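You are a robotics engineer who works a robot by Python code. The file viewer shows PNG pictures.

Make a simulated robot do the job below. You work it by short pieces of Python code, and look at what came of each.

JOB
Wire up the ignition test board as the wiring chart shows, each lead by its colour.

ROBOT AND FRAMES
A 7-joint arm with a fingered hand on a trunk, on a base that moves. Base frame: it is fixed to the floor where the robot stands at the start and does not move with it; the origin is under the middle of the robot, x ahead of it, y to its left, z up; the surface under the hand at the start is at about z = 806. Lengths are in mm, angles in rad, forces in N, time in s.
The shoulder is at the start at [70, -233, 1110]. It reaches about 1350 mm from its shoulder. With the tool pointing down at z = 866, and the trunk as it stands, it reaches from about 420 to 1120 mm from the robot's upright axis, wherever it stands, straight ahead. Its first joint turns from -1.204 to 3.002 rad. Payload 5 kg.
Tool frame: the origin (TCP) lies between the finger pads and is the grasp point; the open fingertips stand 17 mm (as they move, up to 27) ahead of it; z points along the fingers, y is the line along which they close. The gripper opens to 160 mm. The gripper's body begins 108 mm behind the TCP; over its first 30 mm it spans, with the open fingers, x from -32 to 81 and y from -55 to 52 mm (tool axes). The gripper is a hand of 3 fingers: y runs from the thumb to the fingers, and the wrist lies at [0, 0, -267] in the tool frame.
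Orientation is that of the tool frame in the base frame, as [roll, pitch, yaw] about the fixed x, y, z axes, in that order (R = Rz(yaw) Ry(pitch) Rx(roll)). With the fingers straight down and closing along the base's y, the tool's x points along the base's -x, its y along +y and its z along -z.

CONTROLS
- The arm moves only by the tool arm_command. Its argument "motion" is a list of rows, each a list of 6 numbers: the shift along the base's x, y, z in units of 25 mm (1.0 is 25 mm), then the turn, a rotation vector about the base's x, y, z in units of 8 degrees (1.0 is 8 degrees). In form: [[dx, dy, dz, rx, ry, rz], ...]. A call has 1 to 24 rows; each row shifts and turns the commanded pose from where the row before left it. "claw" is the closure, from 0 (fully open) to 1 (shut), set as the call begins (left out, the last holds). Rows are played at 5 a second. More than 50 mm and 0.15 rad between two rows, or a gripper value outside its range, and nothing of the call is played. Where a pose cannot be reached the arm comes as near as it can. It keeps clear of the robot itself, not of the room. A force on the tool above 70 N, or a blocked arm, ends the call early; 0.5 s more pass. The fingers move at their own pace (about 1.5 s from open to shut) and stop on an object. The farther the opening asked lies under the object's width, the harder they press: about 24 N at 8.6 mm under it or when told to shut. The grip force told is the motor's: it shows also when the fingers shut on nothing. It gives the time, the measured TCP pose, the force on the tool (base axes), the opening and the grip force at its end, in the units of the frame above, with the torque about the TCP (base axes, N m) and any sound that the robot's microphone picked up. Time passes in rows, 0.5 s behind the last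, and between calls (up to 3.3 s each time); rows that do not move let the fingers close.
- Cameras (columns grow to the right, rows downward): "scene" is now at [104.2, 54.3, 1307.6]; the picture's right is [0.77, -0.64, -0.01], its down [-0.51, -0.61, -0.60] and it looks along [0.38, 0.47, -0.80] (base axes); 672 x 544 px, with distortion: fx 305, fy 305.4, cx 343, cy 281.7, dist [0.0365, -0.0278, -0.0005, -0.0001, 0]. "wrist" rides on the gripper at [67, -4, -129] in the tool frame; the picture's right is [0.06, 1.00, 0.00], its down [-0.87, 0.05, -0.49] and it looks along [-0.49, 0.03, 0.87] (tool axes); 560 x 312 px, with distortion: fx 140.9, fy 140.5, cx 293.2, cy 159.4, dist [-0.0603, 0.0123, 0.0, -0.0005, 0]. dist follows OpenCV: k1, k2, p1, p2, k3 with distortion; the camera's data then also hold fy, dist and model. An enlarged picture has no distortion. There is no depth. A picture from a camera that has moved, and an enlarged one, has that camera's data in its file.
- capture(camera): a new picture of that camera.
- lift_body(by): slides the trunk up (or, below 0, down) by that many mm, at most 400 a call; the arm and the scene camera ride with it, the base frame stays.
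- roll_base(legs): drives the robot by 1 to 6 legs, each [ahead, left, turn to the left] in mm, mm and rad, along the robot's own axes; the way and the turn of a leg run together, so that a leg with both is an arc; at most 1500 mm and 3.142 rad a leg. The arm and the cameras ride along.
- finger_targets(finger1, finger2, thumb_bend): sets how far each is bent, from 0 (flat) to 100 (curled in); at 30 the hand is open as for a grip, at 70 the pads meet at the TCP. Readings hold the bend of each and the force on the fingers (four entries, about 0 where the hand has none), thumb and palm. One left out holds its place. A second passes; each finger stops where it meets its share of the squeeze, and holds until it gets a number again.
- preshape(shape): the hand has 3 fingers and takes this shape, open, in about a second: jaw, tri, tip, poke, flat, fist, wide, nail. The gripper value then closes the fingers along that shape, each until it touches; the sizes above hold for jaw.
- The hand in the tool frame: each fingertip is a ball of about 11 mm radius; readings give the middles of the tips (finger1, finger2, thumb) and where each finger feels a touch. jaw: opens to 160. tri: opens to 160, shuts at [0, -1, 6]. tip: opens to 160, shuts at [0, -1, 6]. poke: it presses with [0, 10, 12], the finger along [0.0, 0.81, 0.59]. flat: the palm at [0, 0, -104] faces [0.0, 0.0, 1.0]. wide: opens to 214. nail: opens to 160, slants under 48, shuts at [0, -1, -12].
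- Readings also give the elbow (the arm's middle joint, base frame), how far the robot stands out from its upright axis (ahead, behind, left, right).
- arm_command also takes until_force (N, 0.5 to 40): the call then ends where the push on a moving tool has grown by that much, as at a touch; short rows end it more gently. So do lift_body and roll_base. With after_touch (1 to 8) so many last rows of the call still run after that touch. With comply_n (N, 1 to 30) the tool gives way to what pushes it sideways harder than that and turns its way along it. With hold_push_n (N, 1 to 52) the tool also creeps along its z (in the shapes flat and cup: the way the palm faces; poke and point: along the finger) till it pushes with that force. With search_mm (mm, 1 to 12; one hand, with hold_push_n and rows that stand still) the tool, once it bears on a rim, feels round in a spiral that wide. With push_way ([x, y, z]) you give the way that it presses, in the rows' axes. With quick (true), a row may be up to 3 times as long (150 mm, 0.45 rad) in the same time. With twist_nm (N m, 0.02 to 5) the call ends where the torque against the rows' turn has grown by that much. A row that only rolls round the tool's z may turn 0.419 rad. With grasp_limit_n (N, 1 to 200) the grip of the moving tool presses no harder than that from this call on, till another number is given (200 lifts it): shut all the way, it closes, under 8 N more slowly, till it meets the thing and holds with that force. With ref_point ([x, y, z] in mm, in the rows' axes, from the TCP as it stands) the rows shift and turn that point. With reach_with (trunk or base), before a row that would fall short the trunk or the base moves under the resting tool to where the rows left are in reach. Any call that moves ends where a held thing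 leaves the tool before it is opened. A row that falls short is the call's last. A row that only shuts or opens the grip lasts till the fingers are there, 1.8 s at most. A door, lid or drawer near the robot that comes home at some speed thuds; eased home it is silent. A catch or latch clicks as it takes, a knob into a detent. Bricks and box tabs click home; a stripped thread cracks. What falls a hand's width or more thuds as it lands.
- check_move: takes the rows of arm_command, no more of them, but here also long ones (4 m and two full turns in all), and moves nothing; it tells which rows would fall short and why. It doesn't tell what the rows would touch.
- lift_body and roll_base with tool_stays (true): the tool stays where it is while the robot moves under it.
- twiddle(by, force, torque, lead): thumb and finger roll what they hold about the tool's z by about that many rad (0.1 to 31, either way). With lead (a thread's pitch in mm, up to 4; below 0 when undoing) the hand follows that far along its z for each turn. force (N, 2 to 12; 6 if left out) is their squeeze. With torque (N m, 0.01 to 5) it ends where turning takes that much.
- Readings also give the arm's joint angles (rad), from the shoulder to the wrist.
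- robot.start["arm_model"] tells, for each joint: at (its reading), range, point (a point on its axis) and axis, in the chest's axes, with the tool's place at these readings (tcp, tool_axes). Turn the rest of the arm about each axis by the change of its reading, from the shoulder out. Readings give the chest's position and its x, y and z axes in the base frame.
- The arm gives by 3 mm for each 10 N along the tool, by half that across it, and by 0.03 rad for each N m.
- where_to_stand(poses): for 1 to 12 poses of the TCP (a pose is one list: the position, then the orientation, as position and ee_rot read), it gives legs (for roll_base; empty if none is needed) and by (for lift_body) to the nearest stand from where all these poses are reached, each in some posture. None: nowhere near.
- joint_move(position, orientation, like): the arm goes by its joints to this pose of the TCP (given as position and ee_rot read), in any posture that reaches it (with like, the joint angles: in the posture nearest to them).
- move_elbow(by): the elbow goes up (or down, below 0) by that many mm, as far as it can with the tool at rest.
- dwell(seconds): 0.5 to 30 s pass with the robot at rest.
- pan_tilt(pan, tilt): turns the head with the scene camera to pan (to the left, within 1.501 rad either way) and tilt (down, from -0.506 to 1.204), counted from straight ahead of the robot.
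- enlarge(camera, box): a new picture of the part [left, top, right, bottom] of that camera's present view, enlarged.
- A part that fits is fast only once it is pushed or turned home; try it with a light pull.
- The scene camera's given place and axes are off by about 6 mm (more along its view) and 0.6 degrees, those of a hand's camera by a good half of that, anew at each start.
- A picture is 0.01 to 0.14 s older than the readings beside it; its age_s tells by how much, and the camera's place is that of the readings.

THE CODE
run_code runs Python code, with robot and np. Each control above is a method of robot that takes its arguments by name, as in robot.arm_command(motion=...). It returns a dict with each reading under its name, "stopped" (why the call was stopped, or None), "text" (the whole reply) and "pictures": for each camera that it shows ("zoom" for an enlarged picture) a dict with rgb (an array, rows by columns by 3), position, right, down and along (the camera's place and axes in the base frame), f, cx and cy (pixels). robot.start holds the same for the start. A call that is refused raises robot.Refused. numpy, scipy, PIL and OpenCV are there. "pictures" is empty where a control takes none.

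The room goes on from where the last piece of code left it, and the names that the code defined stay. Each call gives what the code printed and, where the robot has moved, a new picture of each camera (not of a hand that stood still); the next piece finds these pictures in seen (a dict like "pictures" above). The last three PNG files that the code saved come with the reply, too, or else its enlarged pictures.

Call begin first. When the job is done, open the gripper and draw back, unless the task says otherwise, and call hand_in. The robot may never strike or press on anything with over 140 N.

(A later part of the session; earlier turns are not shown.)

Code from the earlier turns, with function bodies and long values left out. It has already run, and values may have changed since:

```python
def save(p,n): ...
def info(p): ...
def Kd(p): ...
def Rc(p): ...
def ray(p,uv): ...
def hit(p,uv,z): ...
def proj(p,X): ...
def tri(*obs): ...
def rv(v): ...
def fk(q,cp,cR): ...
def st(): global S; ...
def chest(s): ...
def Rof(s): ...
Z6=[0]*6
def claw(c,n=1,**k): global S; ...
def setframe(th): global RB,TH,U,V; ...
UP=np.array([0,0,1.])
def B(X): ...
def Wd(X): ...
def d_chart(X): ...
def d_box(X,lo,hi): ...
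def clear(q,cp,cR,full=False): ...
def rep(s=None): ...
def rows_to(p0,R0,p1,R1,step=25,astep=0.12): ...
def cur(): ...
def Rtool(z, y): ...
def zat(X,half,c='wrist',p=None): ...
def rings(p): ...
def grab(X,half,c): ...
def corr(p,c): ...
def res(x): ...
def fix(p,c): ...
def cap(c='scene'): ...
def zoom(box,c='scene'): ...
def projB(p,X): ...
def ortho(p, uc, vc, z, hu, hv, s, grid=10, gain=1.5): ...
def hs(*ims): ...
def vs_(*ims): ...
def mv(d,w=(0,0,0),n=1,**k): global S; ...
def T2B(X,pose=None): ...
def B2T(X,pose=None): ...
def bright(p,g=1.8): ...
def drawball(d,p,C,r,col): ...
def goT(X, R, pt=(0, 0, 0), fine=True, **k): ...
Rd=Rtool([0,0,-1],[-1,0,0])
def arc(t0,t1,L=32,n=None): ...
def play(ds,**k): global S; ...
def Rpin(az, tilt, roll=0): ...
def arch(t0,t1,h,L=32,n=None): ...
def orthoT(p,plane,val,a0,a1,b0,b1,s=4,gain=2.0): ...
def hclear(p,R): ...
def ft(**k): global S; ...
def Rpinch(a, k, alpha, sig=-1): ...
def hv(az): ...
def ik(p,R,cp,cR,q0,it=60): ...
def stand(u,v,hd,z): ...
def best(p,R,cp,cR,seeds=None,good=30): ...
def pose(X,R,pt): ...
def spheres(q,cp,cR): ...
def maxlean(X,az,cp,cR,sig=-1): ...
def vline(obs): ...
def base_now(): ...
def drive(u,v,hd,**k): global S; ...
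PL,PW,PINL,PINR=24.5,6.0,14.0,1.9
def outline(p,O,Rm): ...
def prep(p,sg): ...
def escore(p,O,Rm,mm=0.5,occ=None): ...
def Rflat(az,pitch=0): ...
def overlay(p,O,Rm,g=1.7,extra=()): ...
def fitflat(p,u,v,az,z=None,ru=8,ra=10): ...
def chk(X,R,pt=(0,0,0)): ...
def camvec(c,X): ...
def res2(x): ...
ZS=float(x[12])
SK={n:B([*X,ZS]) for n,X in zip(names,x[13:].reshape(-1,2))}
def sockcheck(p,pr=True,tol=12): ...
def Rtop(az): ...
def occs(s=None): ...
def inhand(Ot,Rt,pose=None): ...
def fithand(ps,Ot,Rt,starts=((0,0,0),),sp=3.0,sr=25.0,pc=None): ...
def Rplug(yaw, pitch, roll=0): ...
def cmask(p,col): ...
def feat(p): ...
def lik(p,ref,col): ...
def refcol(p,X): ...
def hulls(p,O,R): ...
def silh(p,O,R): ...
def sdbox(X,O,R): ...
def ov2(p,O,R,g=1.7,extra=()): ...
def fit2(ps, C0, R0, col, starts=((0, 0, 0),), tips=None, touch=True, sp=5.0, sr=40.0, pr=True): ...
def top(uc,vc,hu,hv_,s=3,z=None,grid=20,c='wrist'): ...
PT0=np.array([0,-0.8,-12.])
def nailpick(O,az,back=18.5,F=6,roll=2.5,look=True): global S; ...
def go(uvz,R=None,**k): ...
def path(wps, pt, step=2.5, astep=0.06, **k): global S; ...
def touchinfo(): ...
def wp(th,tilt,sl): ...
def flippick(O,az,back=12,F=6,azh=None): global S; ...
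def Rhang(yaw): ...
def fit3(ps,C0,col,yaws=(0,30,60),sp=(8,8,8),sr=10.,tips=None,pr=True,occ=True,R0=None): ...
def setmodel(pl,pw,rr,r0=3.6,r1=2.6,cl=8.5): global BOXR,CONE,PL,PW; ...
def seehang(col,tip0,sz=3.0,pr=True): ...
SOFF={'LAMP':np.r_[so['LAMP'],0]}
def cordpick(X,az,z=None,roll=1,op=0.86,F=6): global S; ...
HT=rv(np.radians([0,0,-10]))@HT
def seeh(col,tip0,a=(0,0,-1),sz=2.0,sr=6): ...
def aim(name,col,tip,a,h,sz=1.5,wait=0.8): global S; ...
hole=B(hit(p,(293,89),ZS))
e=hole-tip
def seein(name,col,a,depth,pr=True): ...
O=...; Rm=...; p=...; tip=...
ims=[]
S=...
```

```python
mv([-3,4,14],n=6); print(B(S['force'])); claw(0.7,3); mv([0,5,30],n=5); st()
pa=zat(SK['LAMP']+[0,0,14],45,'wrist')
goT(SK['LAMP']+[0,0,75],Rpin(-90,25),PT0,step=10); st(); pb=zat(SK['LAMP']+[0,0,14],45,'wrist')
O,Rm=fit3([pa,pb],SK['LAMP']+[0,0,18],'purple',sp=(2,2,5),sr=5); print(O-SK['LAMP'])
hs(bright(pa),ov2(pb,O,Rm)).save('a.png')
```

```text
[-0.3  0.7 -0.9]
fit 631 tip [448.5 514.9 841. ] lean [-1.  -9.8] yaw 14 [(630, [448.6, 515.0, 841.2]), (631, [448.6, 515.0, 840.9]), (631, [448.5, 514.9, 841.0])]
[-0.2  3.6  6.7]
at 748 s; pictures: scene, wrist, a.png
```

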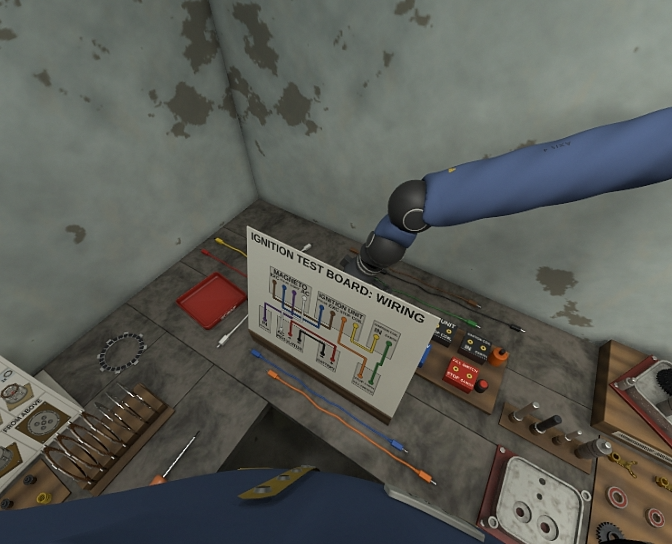

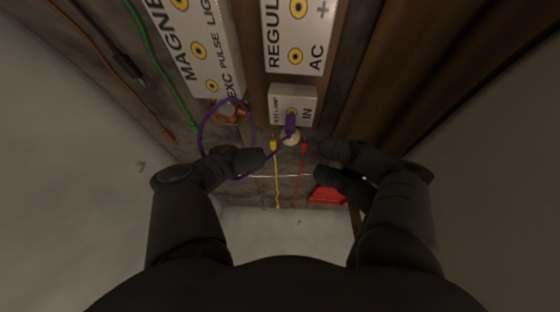

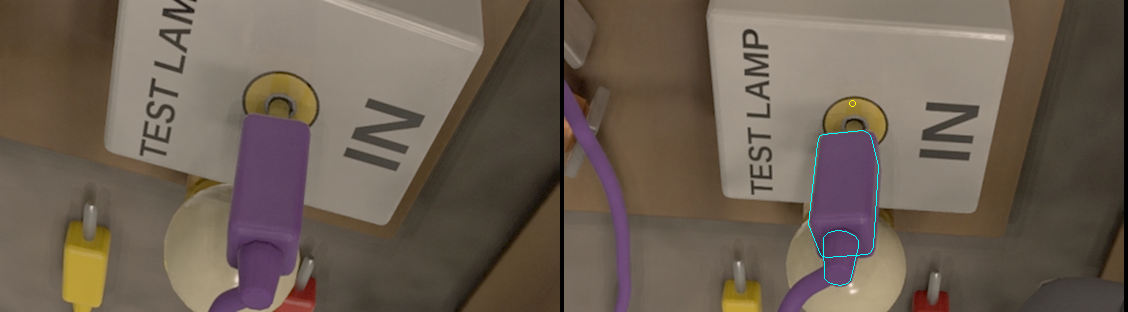

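```python
goT(SK['LAMP']+[0,0,100],Rpin(-90,0),PT0,step=10); S=robot.preshape(shape='jaw'); claw(0.85,2)
PJ=np.array([0,2.3,5.5])   # plug axis in the jaw cradle, at ball height
G=O-Rm[:,0]*16; print(G-SK['LAMP'])
goT(G+[0,0,35],Rpin(-90,0),[0,0,5.5],step=10); goT(G,Rpin(-90,0),[0,0,5.5],step=4,until_force=4); rep()
I0=bright(zat(SK['LAMP']+[0,0,18],45,'wrist'))
S=robot.arm_command(motion=[Z6]*3,claw=1.0,grasp_limit_n=8); print(S['width'],B(S['force']),S['fingertips'],S.get('touch'),S['finger forces'])
hs(I0,bright(zat(SK['LAMP']+[0,0,18],45,'wrist'))).save('a.png')
```

```text
[ 0.1  6.3 22.5]
t 756.7 uvz [449.5 519.4 876.2] F [-0.5  0.6  0.9] w 24.7 g 0.1 stop None q [1.705, 0.103, -2.075, 1.883, -1.07, -0.028, 0.517] elb [ 601.3  183.5 1448. ] {'wall': (76, 'upper'), 'chart': (35, 'hand'), 'top': (104, 'hand')}
3.4 [0.7 1.5 1.5] [[15.3, 19.7, 7.4], [-14.3, 14.1, 7.1], [-0.2, -14.5, 6.3]] [[11.2, 10.1, 5.7], None, None] [1.4, 0.1, 0.0, 0.0, 0.0, 0.1]
at 758 s; pictures: scene, wrist, a.png
```

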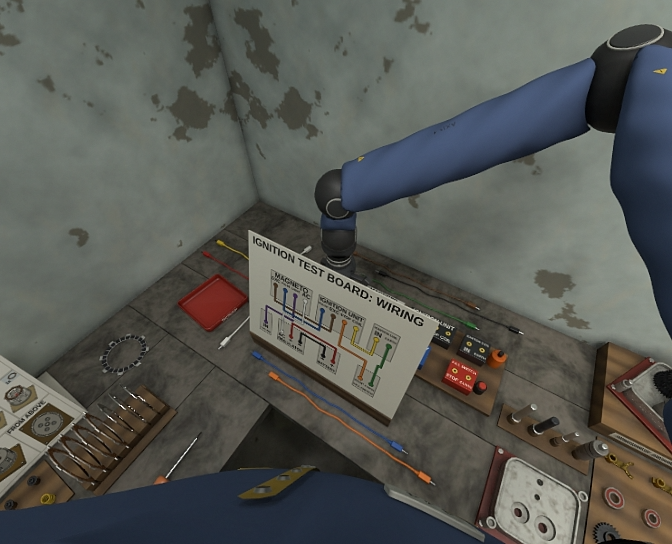

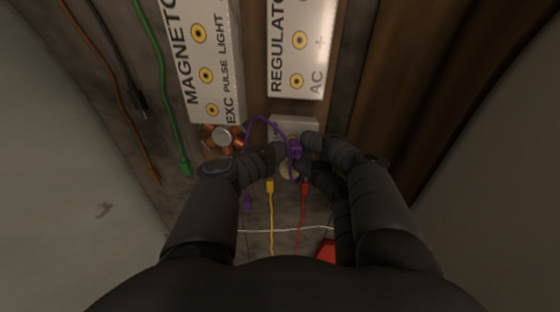

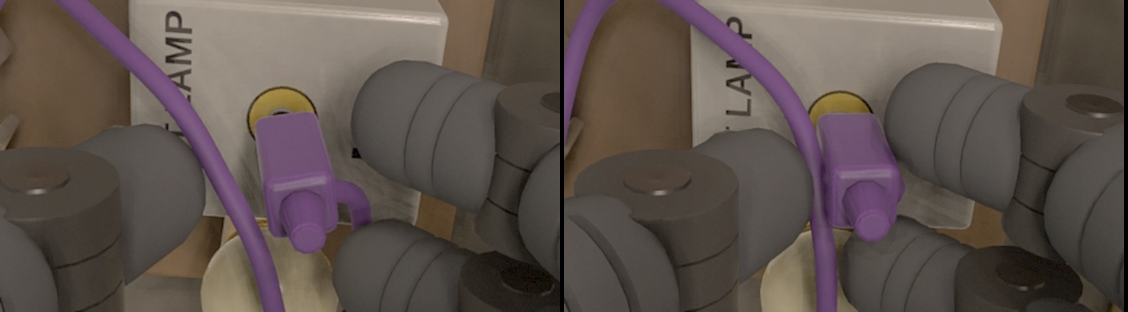

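```python
S=robot.arm_command(motion=[Z6]*4); print(S['width'],B(S['force']),S['fingertips'],S.get('touch'),S['finger forces'])
I0=bright(zat(SK['LAMP']+[0,0,18],45,'wrist')); hs(I0,bright(zat(SK['LAMP']+[20,30,18],110,'wrist'))).save('a.png')
```

```text
3.6 [-1.   1.1  2.8] [[15.3, 17.7, 6.7], [-15.3, 8.8, 6.5], [-0.5, -14.5, 4.9]] [[11.2, 9.0, 5.6], None, None] [2.1, 0.1, 0.0, 0.1, 0.0, 0.0]
at 759 s; pictures: scene, wrist, a.png
```

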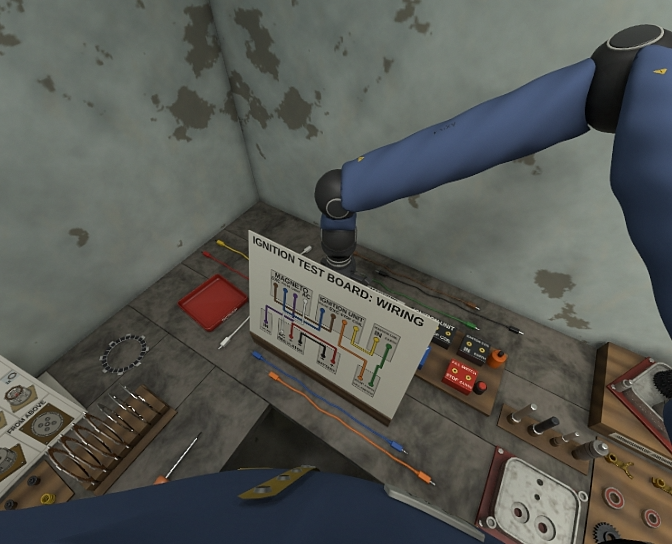

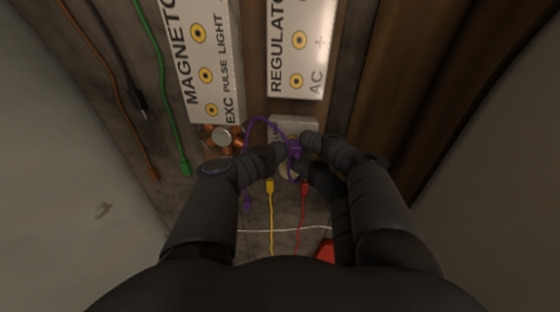

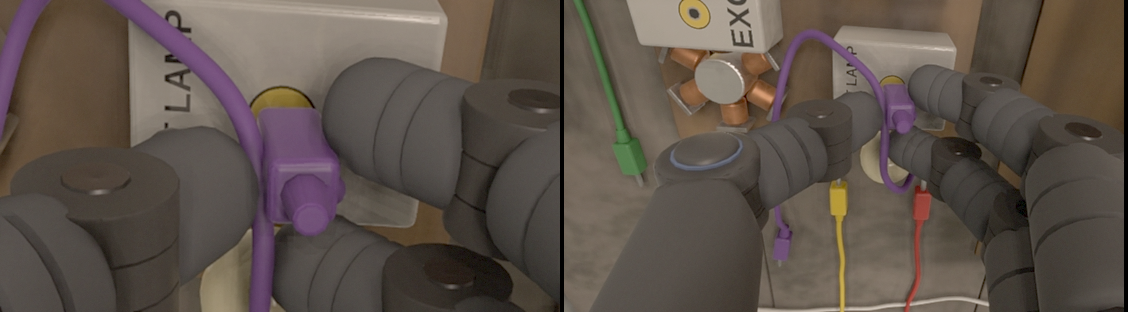

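```python
claw(0.87,2); goT(SK['LAMP']+[0,1.2,23],Rpin(-90,0),[0,2,5.5],step=3,until_force=4)
S=robot.arm_command(motion=[Z6]*5,claw=1.0,grasp_limit_n=20); print(S['width'],B(S['force']),S['fingertips'],S.get('touch'),S['finger forces'])
bright(zat(SK['LAMP']+[0,0,18],45,'wrist')).save('a.png')
```

```text
9.2 [0.9 1.2 1.5] [[14.8, 15.3, 5.9], [-15.5, 10.7, 4.0], [0.6, -11.9, 3.1]] [[8.1, 11.2, 5.1], None, [0.8, -0.5, 4.1]] [3.8, 0.1, 0.1, 0.0, 0.6, 0.1]
at 764 s; pictures: scene, wrist, a.png
```

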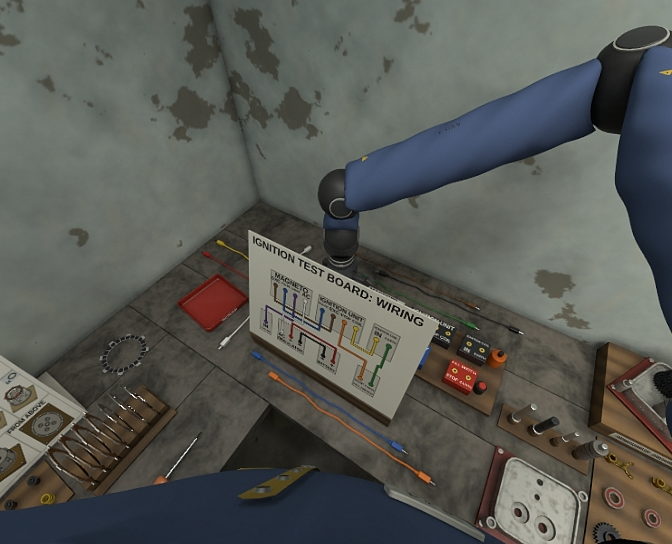

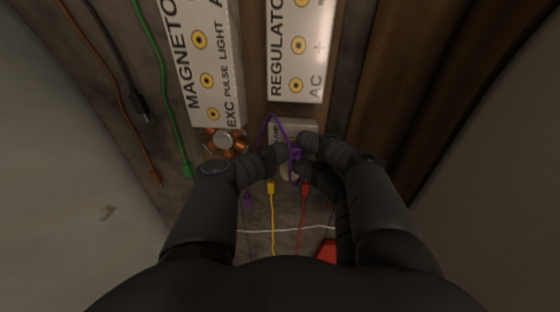

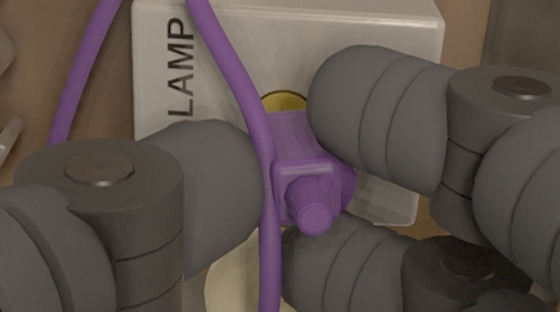

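```python
def snd():
    t=S['text']; return [l for l in t.split('\n') if 'sound' in l or 'click' in l or 'heard' in l]
S=robot.dwell(seconds=1.5); print(S['width'],S['grasp_force'],B(S['force']),S['fingertips'],S.get('touch'),S['finger forces'])
for i in range(7):
    mv([0,0,-1.5]); s1=snd(); S=robot.dwell(seconds=0.5); print(T2B([0,2,5.5])-SK['LAMP'],B(S['mean force']),S['finger forces'],s1,snd())
    if S['mean force'][2]>16: break
bright(zat(SK['LAMP']+[0,0,18],45,'wrist')).save('a.png')
```

```text
8.6 8.8 [ 1.6 -0.5  1.8] [[14.8, 15.3, 5.9], [-14.4, 10.4, 3.8], [0.6, -11.9, 3.1]] [[7.1, 9.1, 6.8], None, [1.3, -1.1, 3.7]] [4.3, 0.1, 0.1, 0.1, 0.9, 0.0]
[ 0.   2.4 22.5] [ 2.4 -0.2  1.3] [2.1, 2.2, 0.1, 0.0, 3.7, 0.0] [] []
[ 0.9  1.1 21.7] [ 4.9 -0.3  4.5] [2.4, 3.5, 0.0, 0.0, 6.0, 0.0] [] []
[ 1.4  3.  21.7] [ 4.8 -0.4  6.9] [2.7, 3.7, 0.0, 0.0, 6.0, 0.0] [] []
[ 1.9  2.1 20.4] [ 6.1 -0.6  8.5] [2.8, 3.8, 0.0, 0.1, 6.4, 0.0] [] []
[ 1.9  2.1 19.9] [ 6.7 -0.4  9.2] [2.8, 3.9, 0.0, 0.1, 6.9, 0.0] [] []
[ 1.3  2.6 20. ] [ 8.3 -1.3 11.4] [3.4, 3.8, 0.1, 0.0, 7.9, 0.0] [] []
[ 0.4  2.5 17.7] [ 8.  -1.4 12.5] [3.3, 3.9, 0.1, 0.1, 7.6, 0.0] [] []
at 773 s; pictures: scene, wrist, a.png
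```

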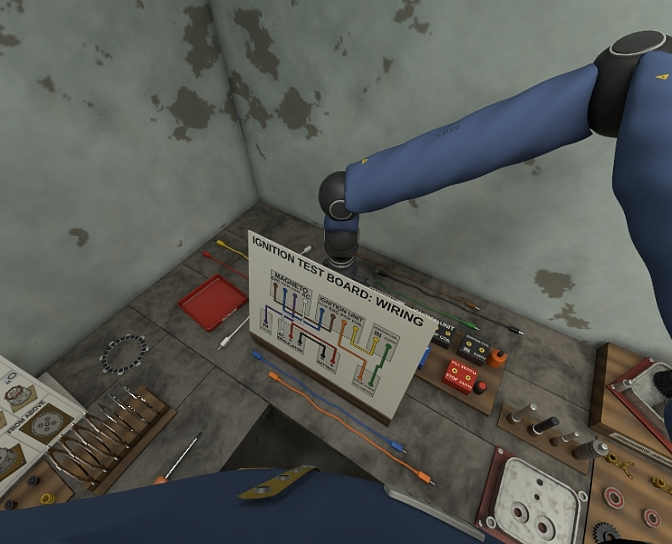

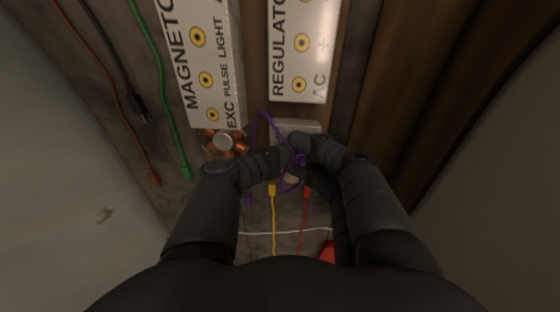

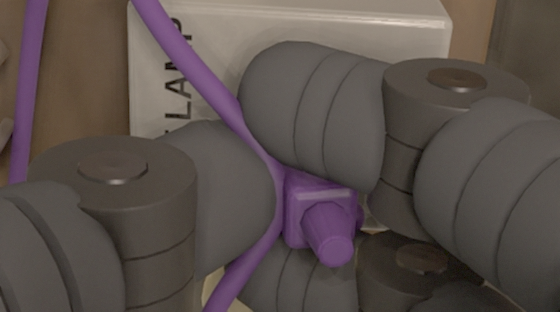

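```python
print(S['fingertips'],S.get('touch'))
claw(0.8,3); print(B(S['force'])); mv([0,0,25],n=5,until_force=4); mv([0,10,40],n=5,until_force=4); st()
pa=zat(SK['LAMP']+[0,0,14],45,'wrist')
goT(SK['LAMP']+[0,0,85],Rpin(-90,30),PT0,step=10); st(); pb=zat(SK['LAMP']+[0,0,14],45,'wrist')
O,Rm=fit3([pa,pb],SK['LAMP']+[0,0,18],'purple',sp=(3,3,5),sr=10); print(O-SK['LAMP'])
hs(ov2(pa,O,Rm),ov2(pb,O,Rm)).save('a.png')
```

```text
[[14.7, 6.5, 3.2], [-14.7, 5.1, 1.6], [0.4, -6.7, 2.2]] [[6.0, 10.2, 1.2], [-6.1, 9.6, -1.6], [-0.8, 1.9, 2.6]]
[-0.2 -0.1 -0.7]
fit 443 tip [447.6 514.6 841.3] lean [ 3.2 -4. ] yaw 2 [(443, [447.6, 514.6, 841.3]), (442, [447.4, 514.9, 841.1]), (437, [446.5, 514.7, 840.6])]
[-2.2  1.8  7.2]
at 782 s; pictures: scene, wrist, a.png
```

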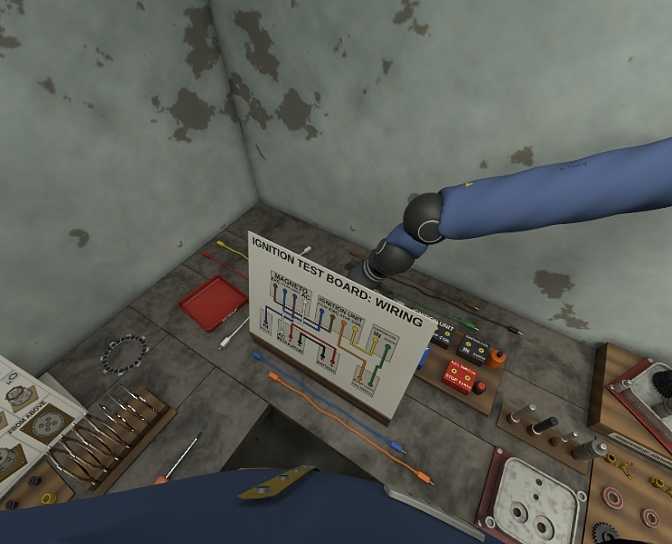

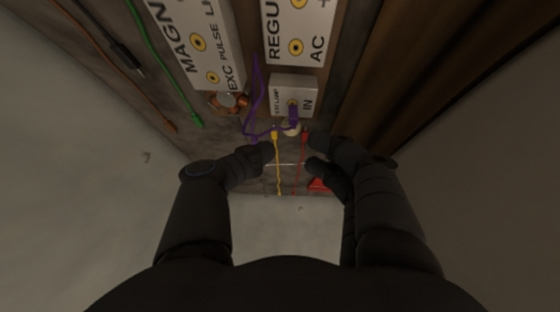

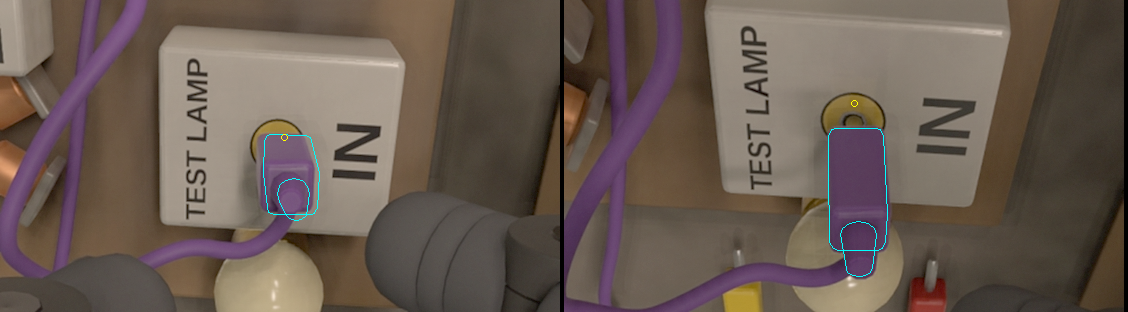

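```python
goT(SK['LAMP']+[0,0,100],Rpin(-90,0),PT0,step=10); S=robot.preshape(shape='nail'); claw(0.86,2); print(S['fingertips'])
TOPP=O-Rm[:,0]*32; TOPP[:2]=0.5*(TOPP[:2]+SK['LAMP'][:2]); print(TOPP-SK['LAMP'])
NP=np.array([0,S['fingertips'][2][1]+1.5,-2.5])
goT(TOPP+[0,0,12],Rpin(-90,0),NP,step=8); mv([0,0,-16],n=10,until_force=2); print(T2B(NP)-SK['LAMP'],S.get('touch'))
for i in range(14):
    mv([0,0,-1.5]); s1=snd(); S=robot.dwell(seconds=0.5); print(T2B(NP)-SK['LAMP'],B(S['mean force']),S['finger forces'][4],(S.get('touch') or [0,0,0])[2],s1,snd())
    if S['mean force'][2]>27: break
bright(zat(SK['LAMP']+[0,0,18],45,'wrist')).save('a.png')
```

```text
[[14.5, 20.8, -10.8], [-15.1, 21.2, -11.5], [-0.2, -23.2, -12.8]]
[-2.   2.  39.1]
[-1.3 -0.1 42. ] None
[-2.5 -0.5 41.8] [-0.2  0.1  2.1] 2.1 [0.7, -21.7, -1.4] [] []
[-1.8  1.1 41. ] [-0.1  0.1  4.4] 4.4 [0.1, -21.4, -2.0] [] []
[-1.4  1.2 40.7] [ 0.8 -0.3  7.2] 7.5 [0.9, -22.3, -2.6] [] []
[-0.4  0.6 39.8] [ 0.9 -0.1  9.1] 9.1 [0.0, -21.7, -1.5] [] []
[-0.2  0.9 39.5] [1.8 0.  9.6] 10.1 [0.1, -23.1, -1.9] [] []
[-0.8  0.4 38.4] [ 2.4 -0.1 12.9] 12.7 [0.1, -21.5, -1.7] [] []
[-0.4  1.4 37.6] [ 2.4  0.  15.9] 15.9 [0.3, -22.0, -2.1] [] []
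[-0.3  1.2 37.5] [ 2.6 -0.2 18.4] 18.6 [0.4, -20.6, -1.8] [] []
[ 0.3  2.6 36.8] [ 3.1  0.1 20.4] 20.8 [0.5, -21.5, -3.2] [] []
[-0.4  2.2 36.2] [ 4.  -0.3 23.1] 23.4 [0.3, -21.5, -2.4] [] []
[ 0.1  1.3 32.7] [ 3.8 -1.5 19.8] 20.1 [0.1, -22.1, -2.1] ['heard: snap'] []
[ 0.9  2.1 32.7] [ 4.5 -1.7 22.4] 23.9 [0.0, -20.6, -3.0] [] []
[ 1.2  2.1 32.2] [ 5.6 -1.9 26.4] 27.1 [0.6, -20.7, -3.1] [] []
[ 0.9  1.8 32.6] [ 5.8 -1.4 28.9] 31.2 [-0.1, -20.8, -2.6] [] []
at 806 s; pictures: scene, wrist, a.png
```

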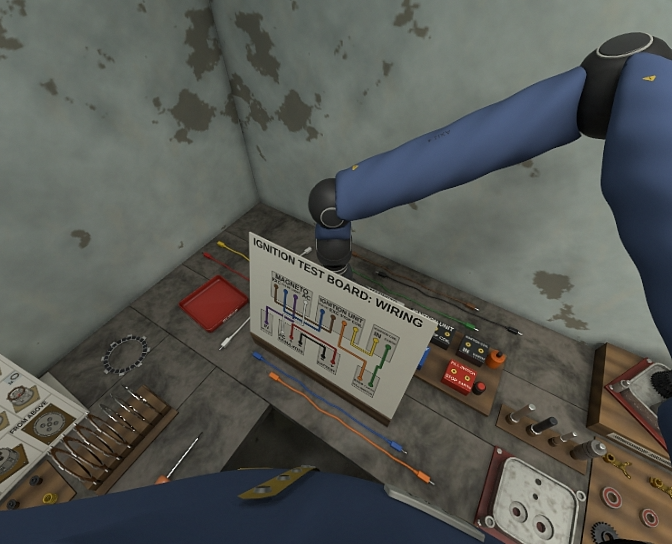

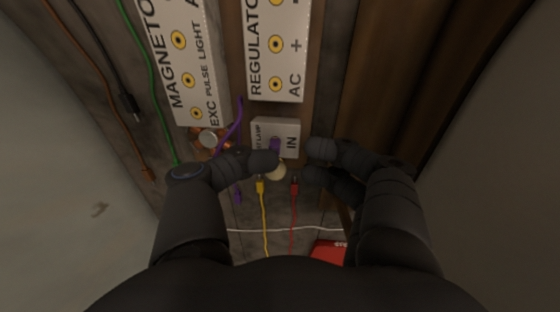

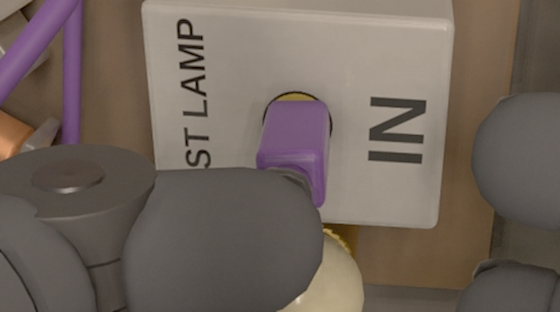

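```python
mv([0,0,22],n=6); mv([0,0,50],n=4); claw(0.6,2); goT(SK['LAMP']+[10,0,110],Rpin(-90,30),PT0,step=10); st(); pb=zat(SK['LAMP']+[0,0,14],45,'wrist')
O,Rm=fit3(pb,SK['LAMP']+[0,0,12],'purple',sp=(1,1,5),sr=2); print(O-SK['LAMP']); I0=ov2(pb,O,Rm)
goT([540,620,1000],Rd,PT0,step=15); st()
I,p=top(540,600,120,150,s=2.2); hs(I,I0).save('a.png')
```

```text
fit 302 tip [448.7 512.6 836.1] lean [-0.4 -2.8] yaw 3 [(301, [449.0, 513.5, 834.6]), (301, [449.0, 513.5, 834.7]), (302, [448.7, 512.6, 836.1])]
[-0.1 -0.4  2. ]
at 817 s; pictures: scene, wrist, a.png
```

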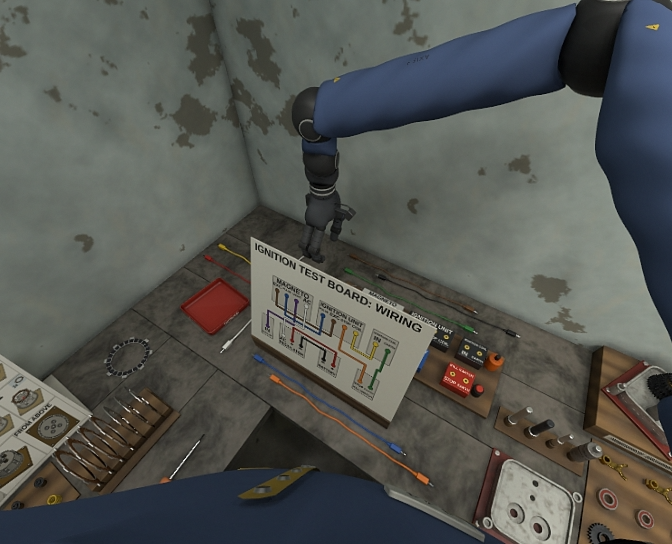

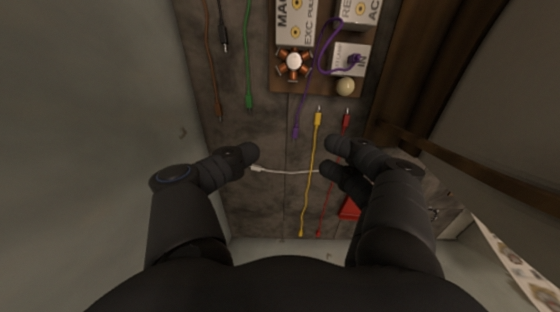

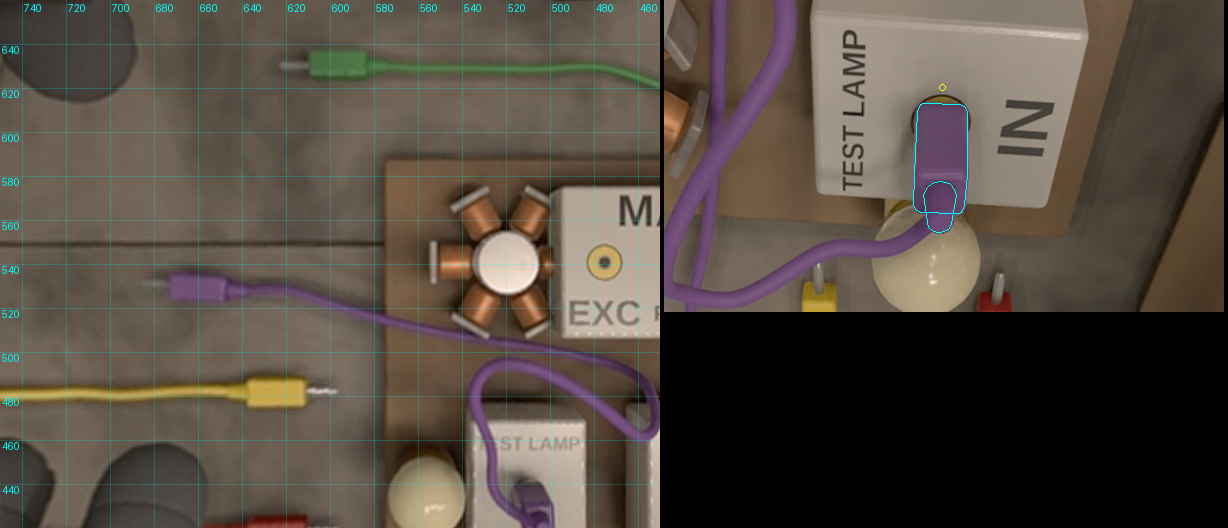

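```python
def look(O,az,azh=None,h=45,ru=5,ra=10,back=12):
    azh=az if azh is None else azh; G=O-hv(az)*back; G[2]=O[2]+4.5
    goT(G+[0,0,h],Rpin(azh,0),PT0,step=20)
    p=zat(O-hv(az)*18,50,'wrist'); O,az,sc=fitflat(p,O[0],O[1],az,z=O[2],ru=ru,ra=ra); print('plug',O,round(az,1),round(sc)); globals()['IMP']=overlay(p,O,Rflat(az)); globals()['PLK']=p
    return O,az
def bodypick(O,az,azh=None,back=12,F=6,roll=0):
    global S
    azh=az if azh is None else azh; R=Rpin(azh,0,roll); G=O-hv(az)*back; G[2]=O[2]+4.5
    goT(G+[0,0,8],R,PT0,step=8); mv([0,0,-13],n=8,until_force=2); e=T2B(PT0)-G; print('down',e,bool(S['stopped']))
    if e[2]>2.8: raise Exception('stopped high')
    S=robot.arm_command(motion=[Z6]*4,claw=1.0,grasp_limit_n=F,hold_push_n=3); print('shut',S['width'],S['finger forces'])
    mv([0,0,24],n=3); print('up',S['width'],S['stopped'])
def setdown(op=0.84,up=40):
    mv([0,0,801+7-T2B(PT0)[2]],n=10,until_force=2); claw(op,2); mv([0,0,up],n=3)
def yawto(az,X=None,tilt=0,via=None,**k):
    # turn the hand the way that joint 7 allows: headings run from -262 to +95
    x=B(Rof(S)[:,0]); a0=np.degrees(np.arctan2(x[1],x[0])); exp=-90-np.degrees(S['joint angles'][6])+15
    a0+=360*np.round((exp-a0)/360); X0=T2B(PT0); X=X0 if X is None else np.array(X,float); n=int(np.ceil(abs(az-a0)/100))
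    for i in range(1,max(n,1)+1):
        t=i/max(n,1); goT(X0+t*(X-X0),Rpin(a0+t*(az-a0),tilt*t),PT0,fine=(i==max(n,1)),**({'step':20,'astep':0.13}|k))
O,az,sc=fitflat(p,530,672,88); print(O,az,sc); claw(0.84,2)
yawto(82,[535,660,950]); O,az=look(O,az,82); bodypick(O,az,82,back=11)
goT([552,700,825],Rpin(82,0),PT0,step=8); setdown()
O,az=look(np.array([553,711,807.]),82,back=45,ru=6); IMP.save('a.png')
```

```text
[529.9 673.3 807. ] 84.18756586326867 27.035291895041862
plug [532.5 669.7 807. ] 84.8 65
down [-0.4 -0.1 -0.1] True
shut 8.0 [2.7, 3.9, 0.0, 0.0, 5.9, 0.1]
up 8.0 None
plug [554.5 709.7 807. ] 87.2 73
at 843 s; pictures: scene, wrist, a.png
```

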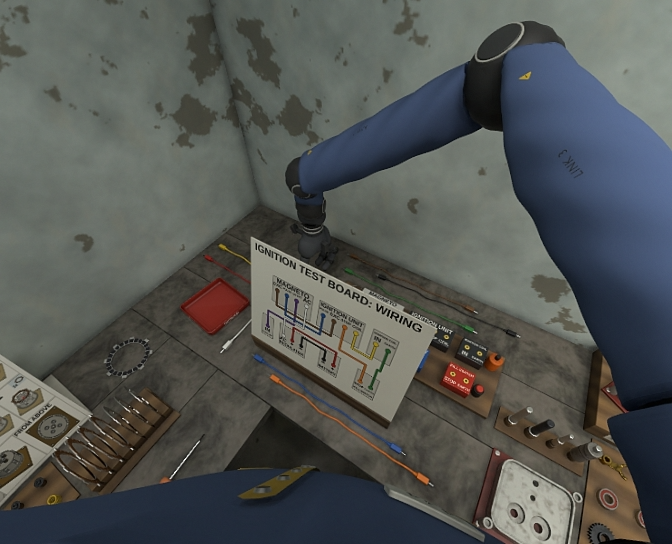

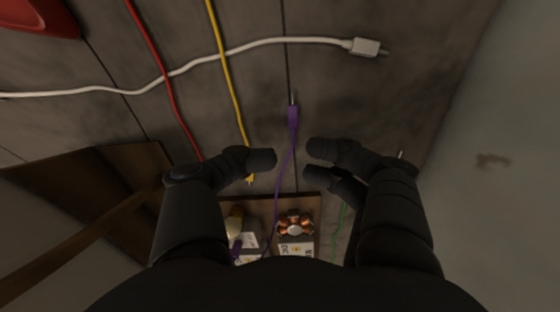

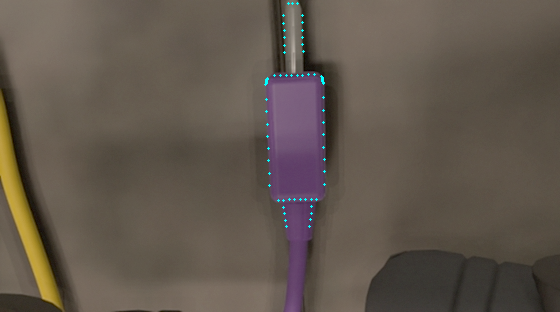

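```python
def grabcord(O,az,azc=None,d=24,lift=75):
    azc=az if azc is None else azc; J=O-hv(az)*33; cordpick(J-hv(azc)*d,azc,O[2]-6)
    mv([0,0,lift],n=int(lift/8))
grabcord(O,az,75)
RH=Rpin(-80,32)
yawto(-80,[560,560,960],32)
def over(name,col,h=28):
    global S,HT
    goT(SK[name]+[0,0,h]-HT,RH,PT0,step=14); S=robot.dwell(seconds=0.7)
    tip0=T2B(PT0)+HT; p=zat(tip0+[0,0,8],50,'wrist'); O,Rm=fit3(p,tip0+[0,0,26],col,sp=(10,10,5),sr=6,pr=False); tip=O+Rm[:,0]*PINL
    so=sockcheck(p,False,5)
    if so: SOFF[name]=np.r_[so.get(name,np.mean(list(so.values()),0)),0]
    print('tip',tip-SK[name],'lean',np.degrees(Rm[:2,0]),'rel',tip-T2B(PT0),'soff',SOFF.get(name)); return p,O,Rm,tip
HT=np.array([17,-14,-61.])
p,O,Rm,tip=over('M_LIGHT','purple'); rep(); ov2(p,O,Rm).save('a.png')
```

```text
down 0.6
shut 0.0 [[15.2, 6.2, -10.7], [-15.9, 6.5, -11.9], [0.9, -12.3, -13.1]] [[15.1, 6.4, -1.5], [-15.5, 5.7, -0.8], [-0.5, -11.9, -1.1]] [0.4, 1.3, 0.0, 0.0, 1.9, 0.0]
tip [ 25.9 -23.6  48.3] lean [ 35.3 -18.6] rel [ 42.5 -36.6 -39.8] soff [ 0.9 -2.3  0. ]
t 862.3 uvz [522.  436.1 926. ] F [-0.2 -0.4 -0.3] w 0.0 g 6.1 stop None q [1.264, 0.744, -1.587, 2.059, -0.902, -0.222, -0.241] elb [ 581.1 -170.9 1277.2] {'wall': (96, 'upper')}
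at 863 s; pictures: scene, wrist, a.png
```

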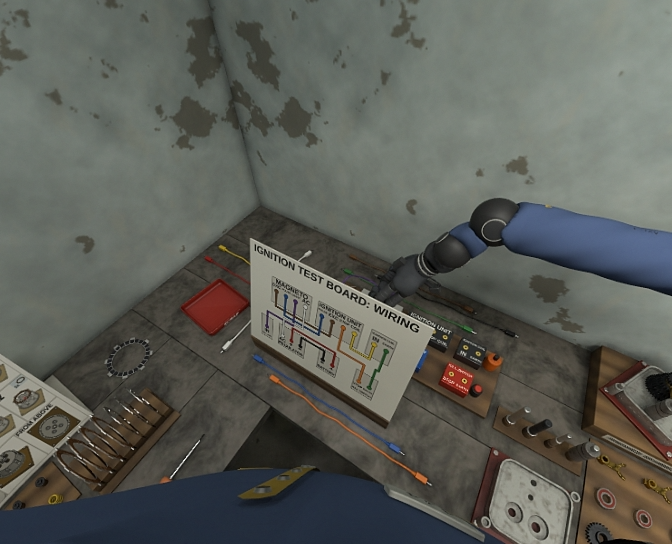

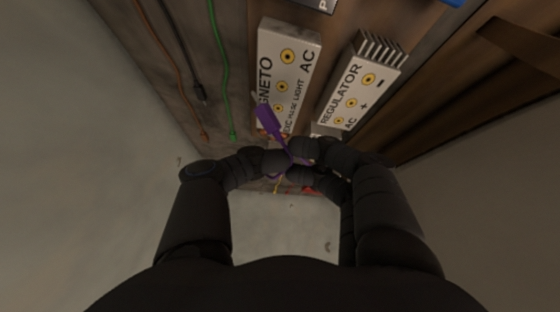

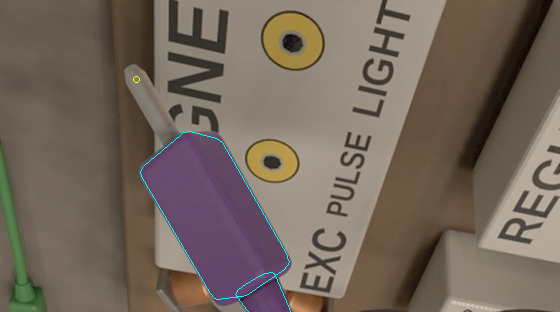

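```python
Ot=B2T(O); at=(RB@Rm[:,0])@cur()[1]; print(Ot,at)
R=Rpin(-122,0); goT([530,440,915],R,PT0,step=10,astep=0.08); S=robot.dwell(seconds=0.5)
a=B(R@at); C=T2B(Ot-at*12); p=zat(C,55,'wrist')
def Rax(a,roll):
    a=np.array(a,float)/np.linalg.norm(a); b=np.cross(UP,a); b=b/np.linalg.norm(b) if np.linalg.norm(b)>1e-3 else np.array([1.,0,0]); return np.array([a,b,np.cross(a,b)]).T@rv(np.array([np.radians(roll),0,0]))
print(a,C); ov2(p,T2B(Ot),Rax(a,0)).save('a.png')
```

```text
[ 47.6 -28.6  -6.6] [ 0.7 -0.5  0.4]
[ 0.1 -0.9 -0.4] [526.8 396.9 912.8]
at 867 s; pictures: scene, wrist, a.png
```

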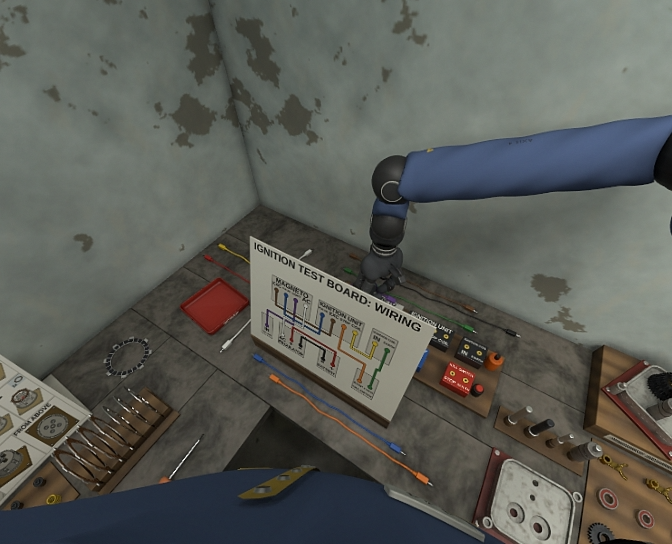

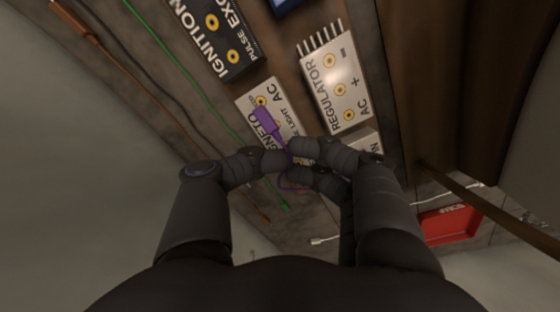

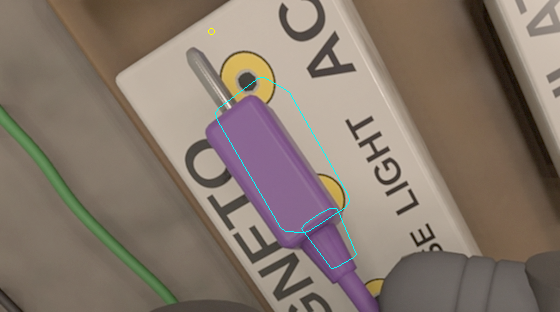

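```python
goT([541,424,868],R,PT0,step=6); mv([0,0,-12],n=8,until_force=2.5); print(T2B(PT0))
claw(0.82,3); mv([0,0,6]); goT([541,450,885],Rpin(-95,0),PT0,step=6); st()
I,p=top(541,450,60,90,s=3.5,z=ZS+3); I.save('a.png')
```

```text
[540.9 423.7 857.5]
at 877 s; pictures: scene, wrist, a.png
```

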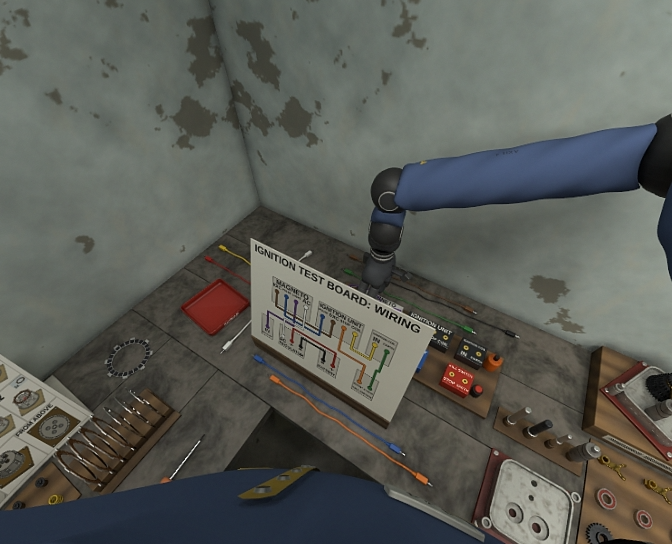

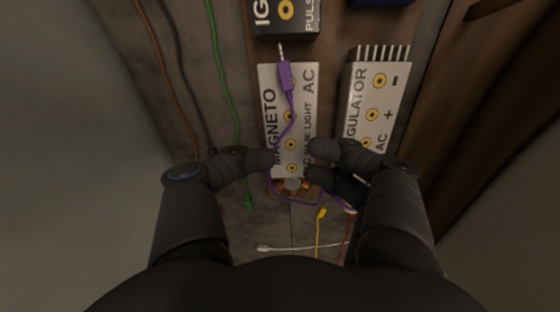

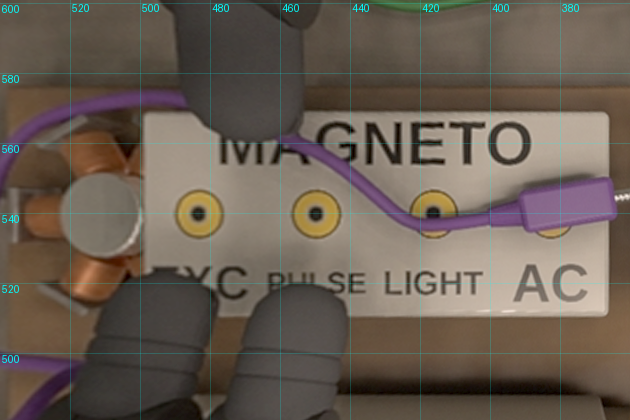

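```python
mv([0,0,15],n=2); cordpick([565,472],-115,ZS,roll=0); mv([-10,0,120],n=12)
RH=Rpin(-100,28); goT([530,455,1000],RH,PT0,step=10,astep=0.06); S=robot.dwell(seconds=1.2)
C=T2B(PT0)+[12,-30,-85]; p=zat(C,55,'wrist'); ps=zat(C,35,'scene'); hs(bright(p),bright(ps,1.3)).save('a.png')
```

```text
down -1.3
shut 0.1 [[15.1, 7.2, -11.7], [-14.7, 5.1, -11.2], [0.7, -11.4, -12.6]] [None, [-15.2, 5.4, -2.2], [2.6, -2.4, -2.5]] [0.0, 0.8, 0.0, 0.0, 0.8, 0.0]
at 894 s; pictures: scene, wrist, a.png
```

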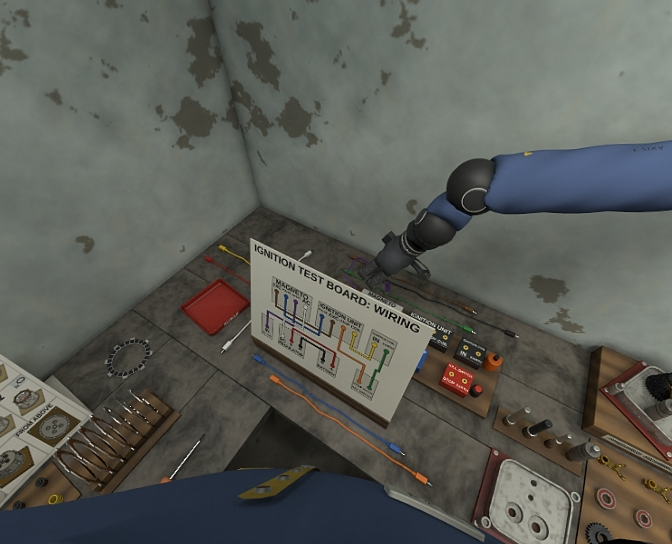

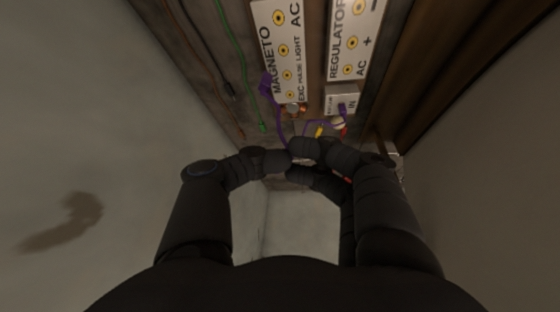

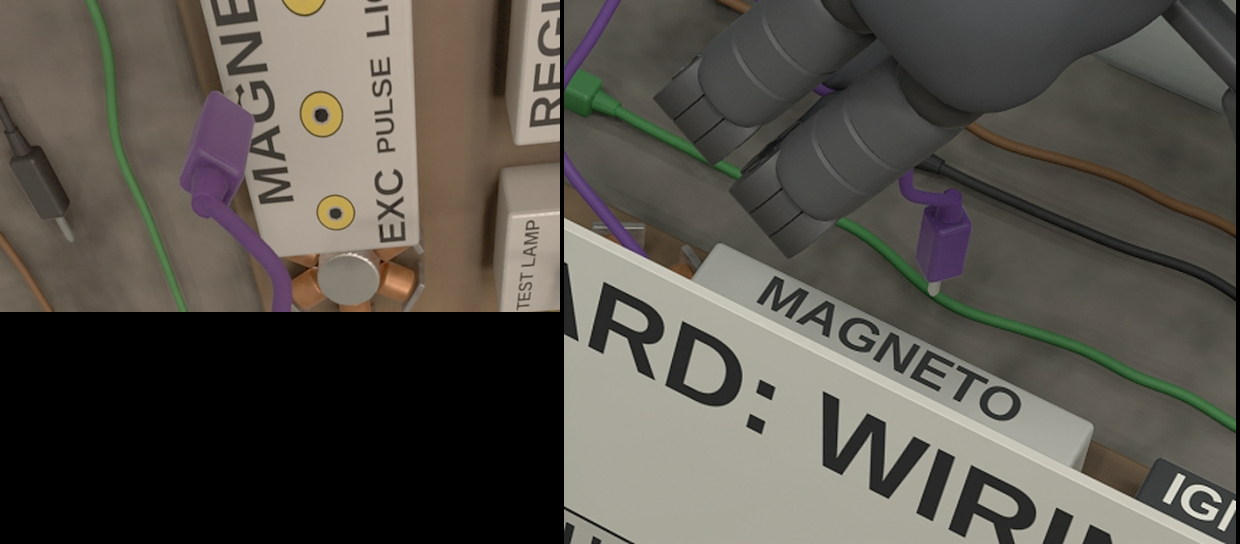

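```python
X,r=tri((p,(219,148)),(ps,(944-564,243))); C=B(X); print(C,r)
O,Rm=fit3([p,ps],C,'purple',sr=8); tip=O+Rm[:,0]*PINL; HT=tip-T2B(PT0); print(HT)
fit3(p,C,'purple',sr=8,sp=(8,8,8))
goT(SK['M_LIGHT']+[0,0,20]-HT,RH,PT0,step=8); S=robot.dwell(seconds=1.2)
p,O,Rm,tip=seeh('purple',T2B(PT0)+HT,Rm[:,0],1.0); so=sockcheck(p); SOFF['M_LIGHT']=np.r_[so['M_LIGHT'],0]; print(tip-SK['M_LIGHT'])
p,O,Rm,tip=aim('M_LIGHT','purple',tip,Rm[:,0],8,0.7); p,O,Rm,tip=aim('M_LIGHT','purple',tip,Rm[:,0],3,0.7)
hs(bright(p),ov2(p,O,Rm,extra=[SK['M_LIGHT']+SOFF['M_LIGHT']])).save('a.png')
```

```text
[555.8 421.1 919.5] [0.5 0.5]
fit 559 tip [555.6 420.9 894.1] lean [-1.7 -2. ] yaw 51 [(559, [555.6, 420.9, 894.1]), (558, [556.0, 421.3, 894.3]), (559, [555.9, 420.9, 894.2])]
[  24.9  -36.5 -106. ]
fit 295 tip [555.5 420.4 893.3] lean [-1.3 -2. ] yaw 53 [(294, [555.6, 420.7, 893.1]), (295, [555.6, 420.5, 893.3]), (295, [555.5, 420.4, 893.3])]
{'M_PULSE': [-0.1, -0.8], 'M_LIGHT': [0.0, -0.9]}
[ 1.4 -0.6 19.3]
err [-0.  -0.3  7.9] lean [-1.5 -1.2] ['M_PULSE']
err [-0.5  0.1  1.5] lean [-2.5 -2.8] ['M_PULSE']
at 901 s; pictures: scene, wrist, a.png
```

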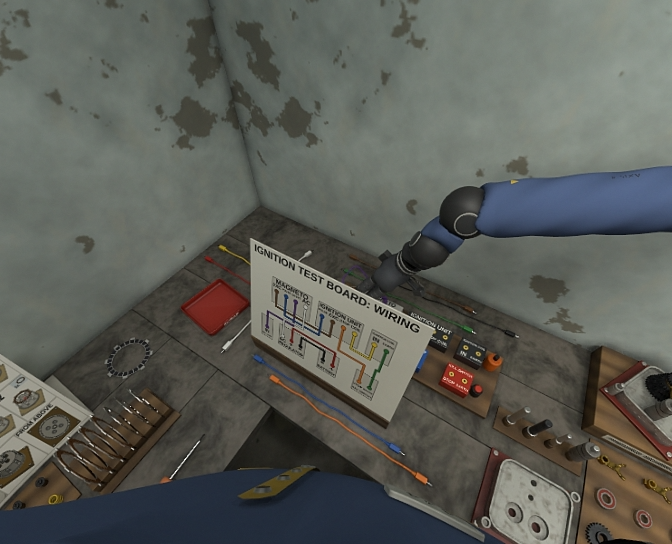

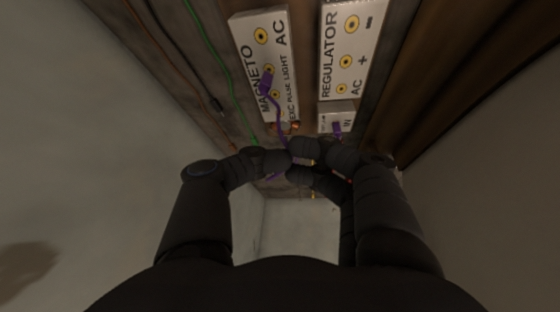

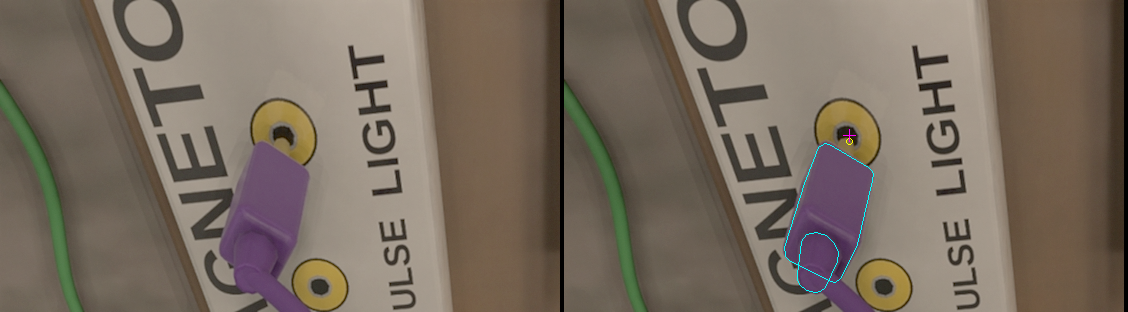

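```python
mv([0.3,0,-9],n=8); S=robot.dwell(seconds=0.5); p,O,Rm,tip=seein('M_LIGHT','purple',Rm[:,0],6); I0=ov2(p,O,Rm)
d=np.clip(Rm[:,0]*40*0.8,-5,5); d[2]=-4; mv(d,n=4); S=robot.dwell(seconds=0.5); p,O,Rm,tip=seein('M_LIGHT','purple',Rm[:,0],6)
hs(I0,ov2(p,O,Rm)).save('a.png')
```

```text
tip [-2.3  0.1 -4.1] lean [-10.7   1.7] hand [-25.3  35.6 101. ] F [-0.1 -0.1  0.2]
tip [-1.9  0.4 -5.1] lean [-9.   2.5] hand [-31.   36.9  96.8] F [ 0.2  0.1 -0.1]
at 906 s; pictures: scene, wrist, a.png
```

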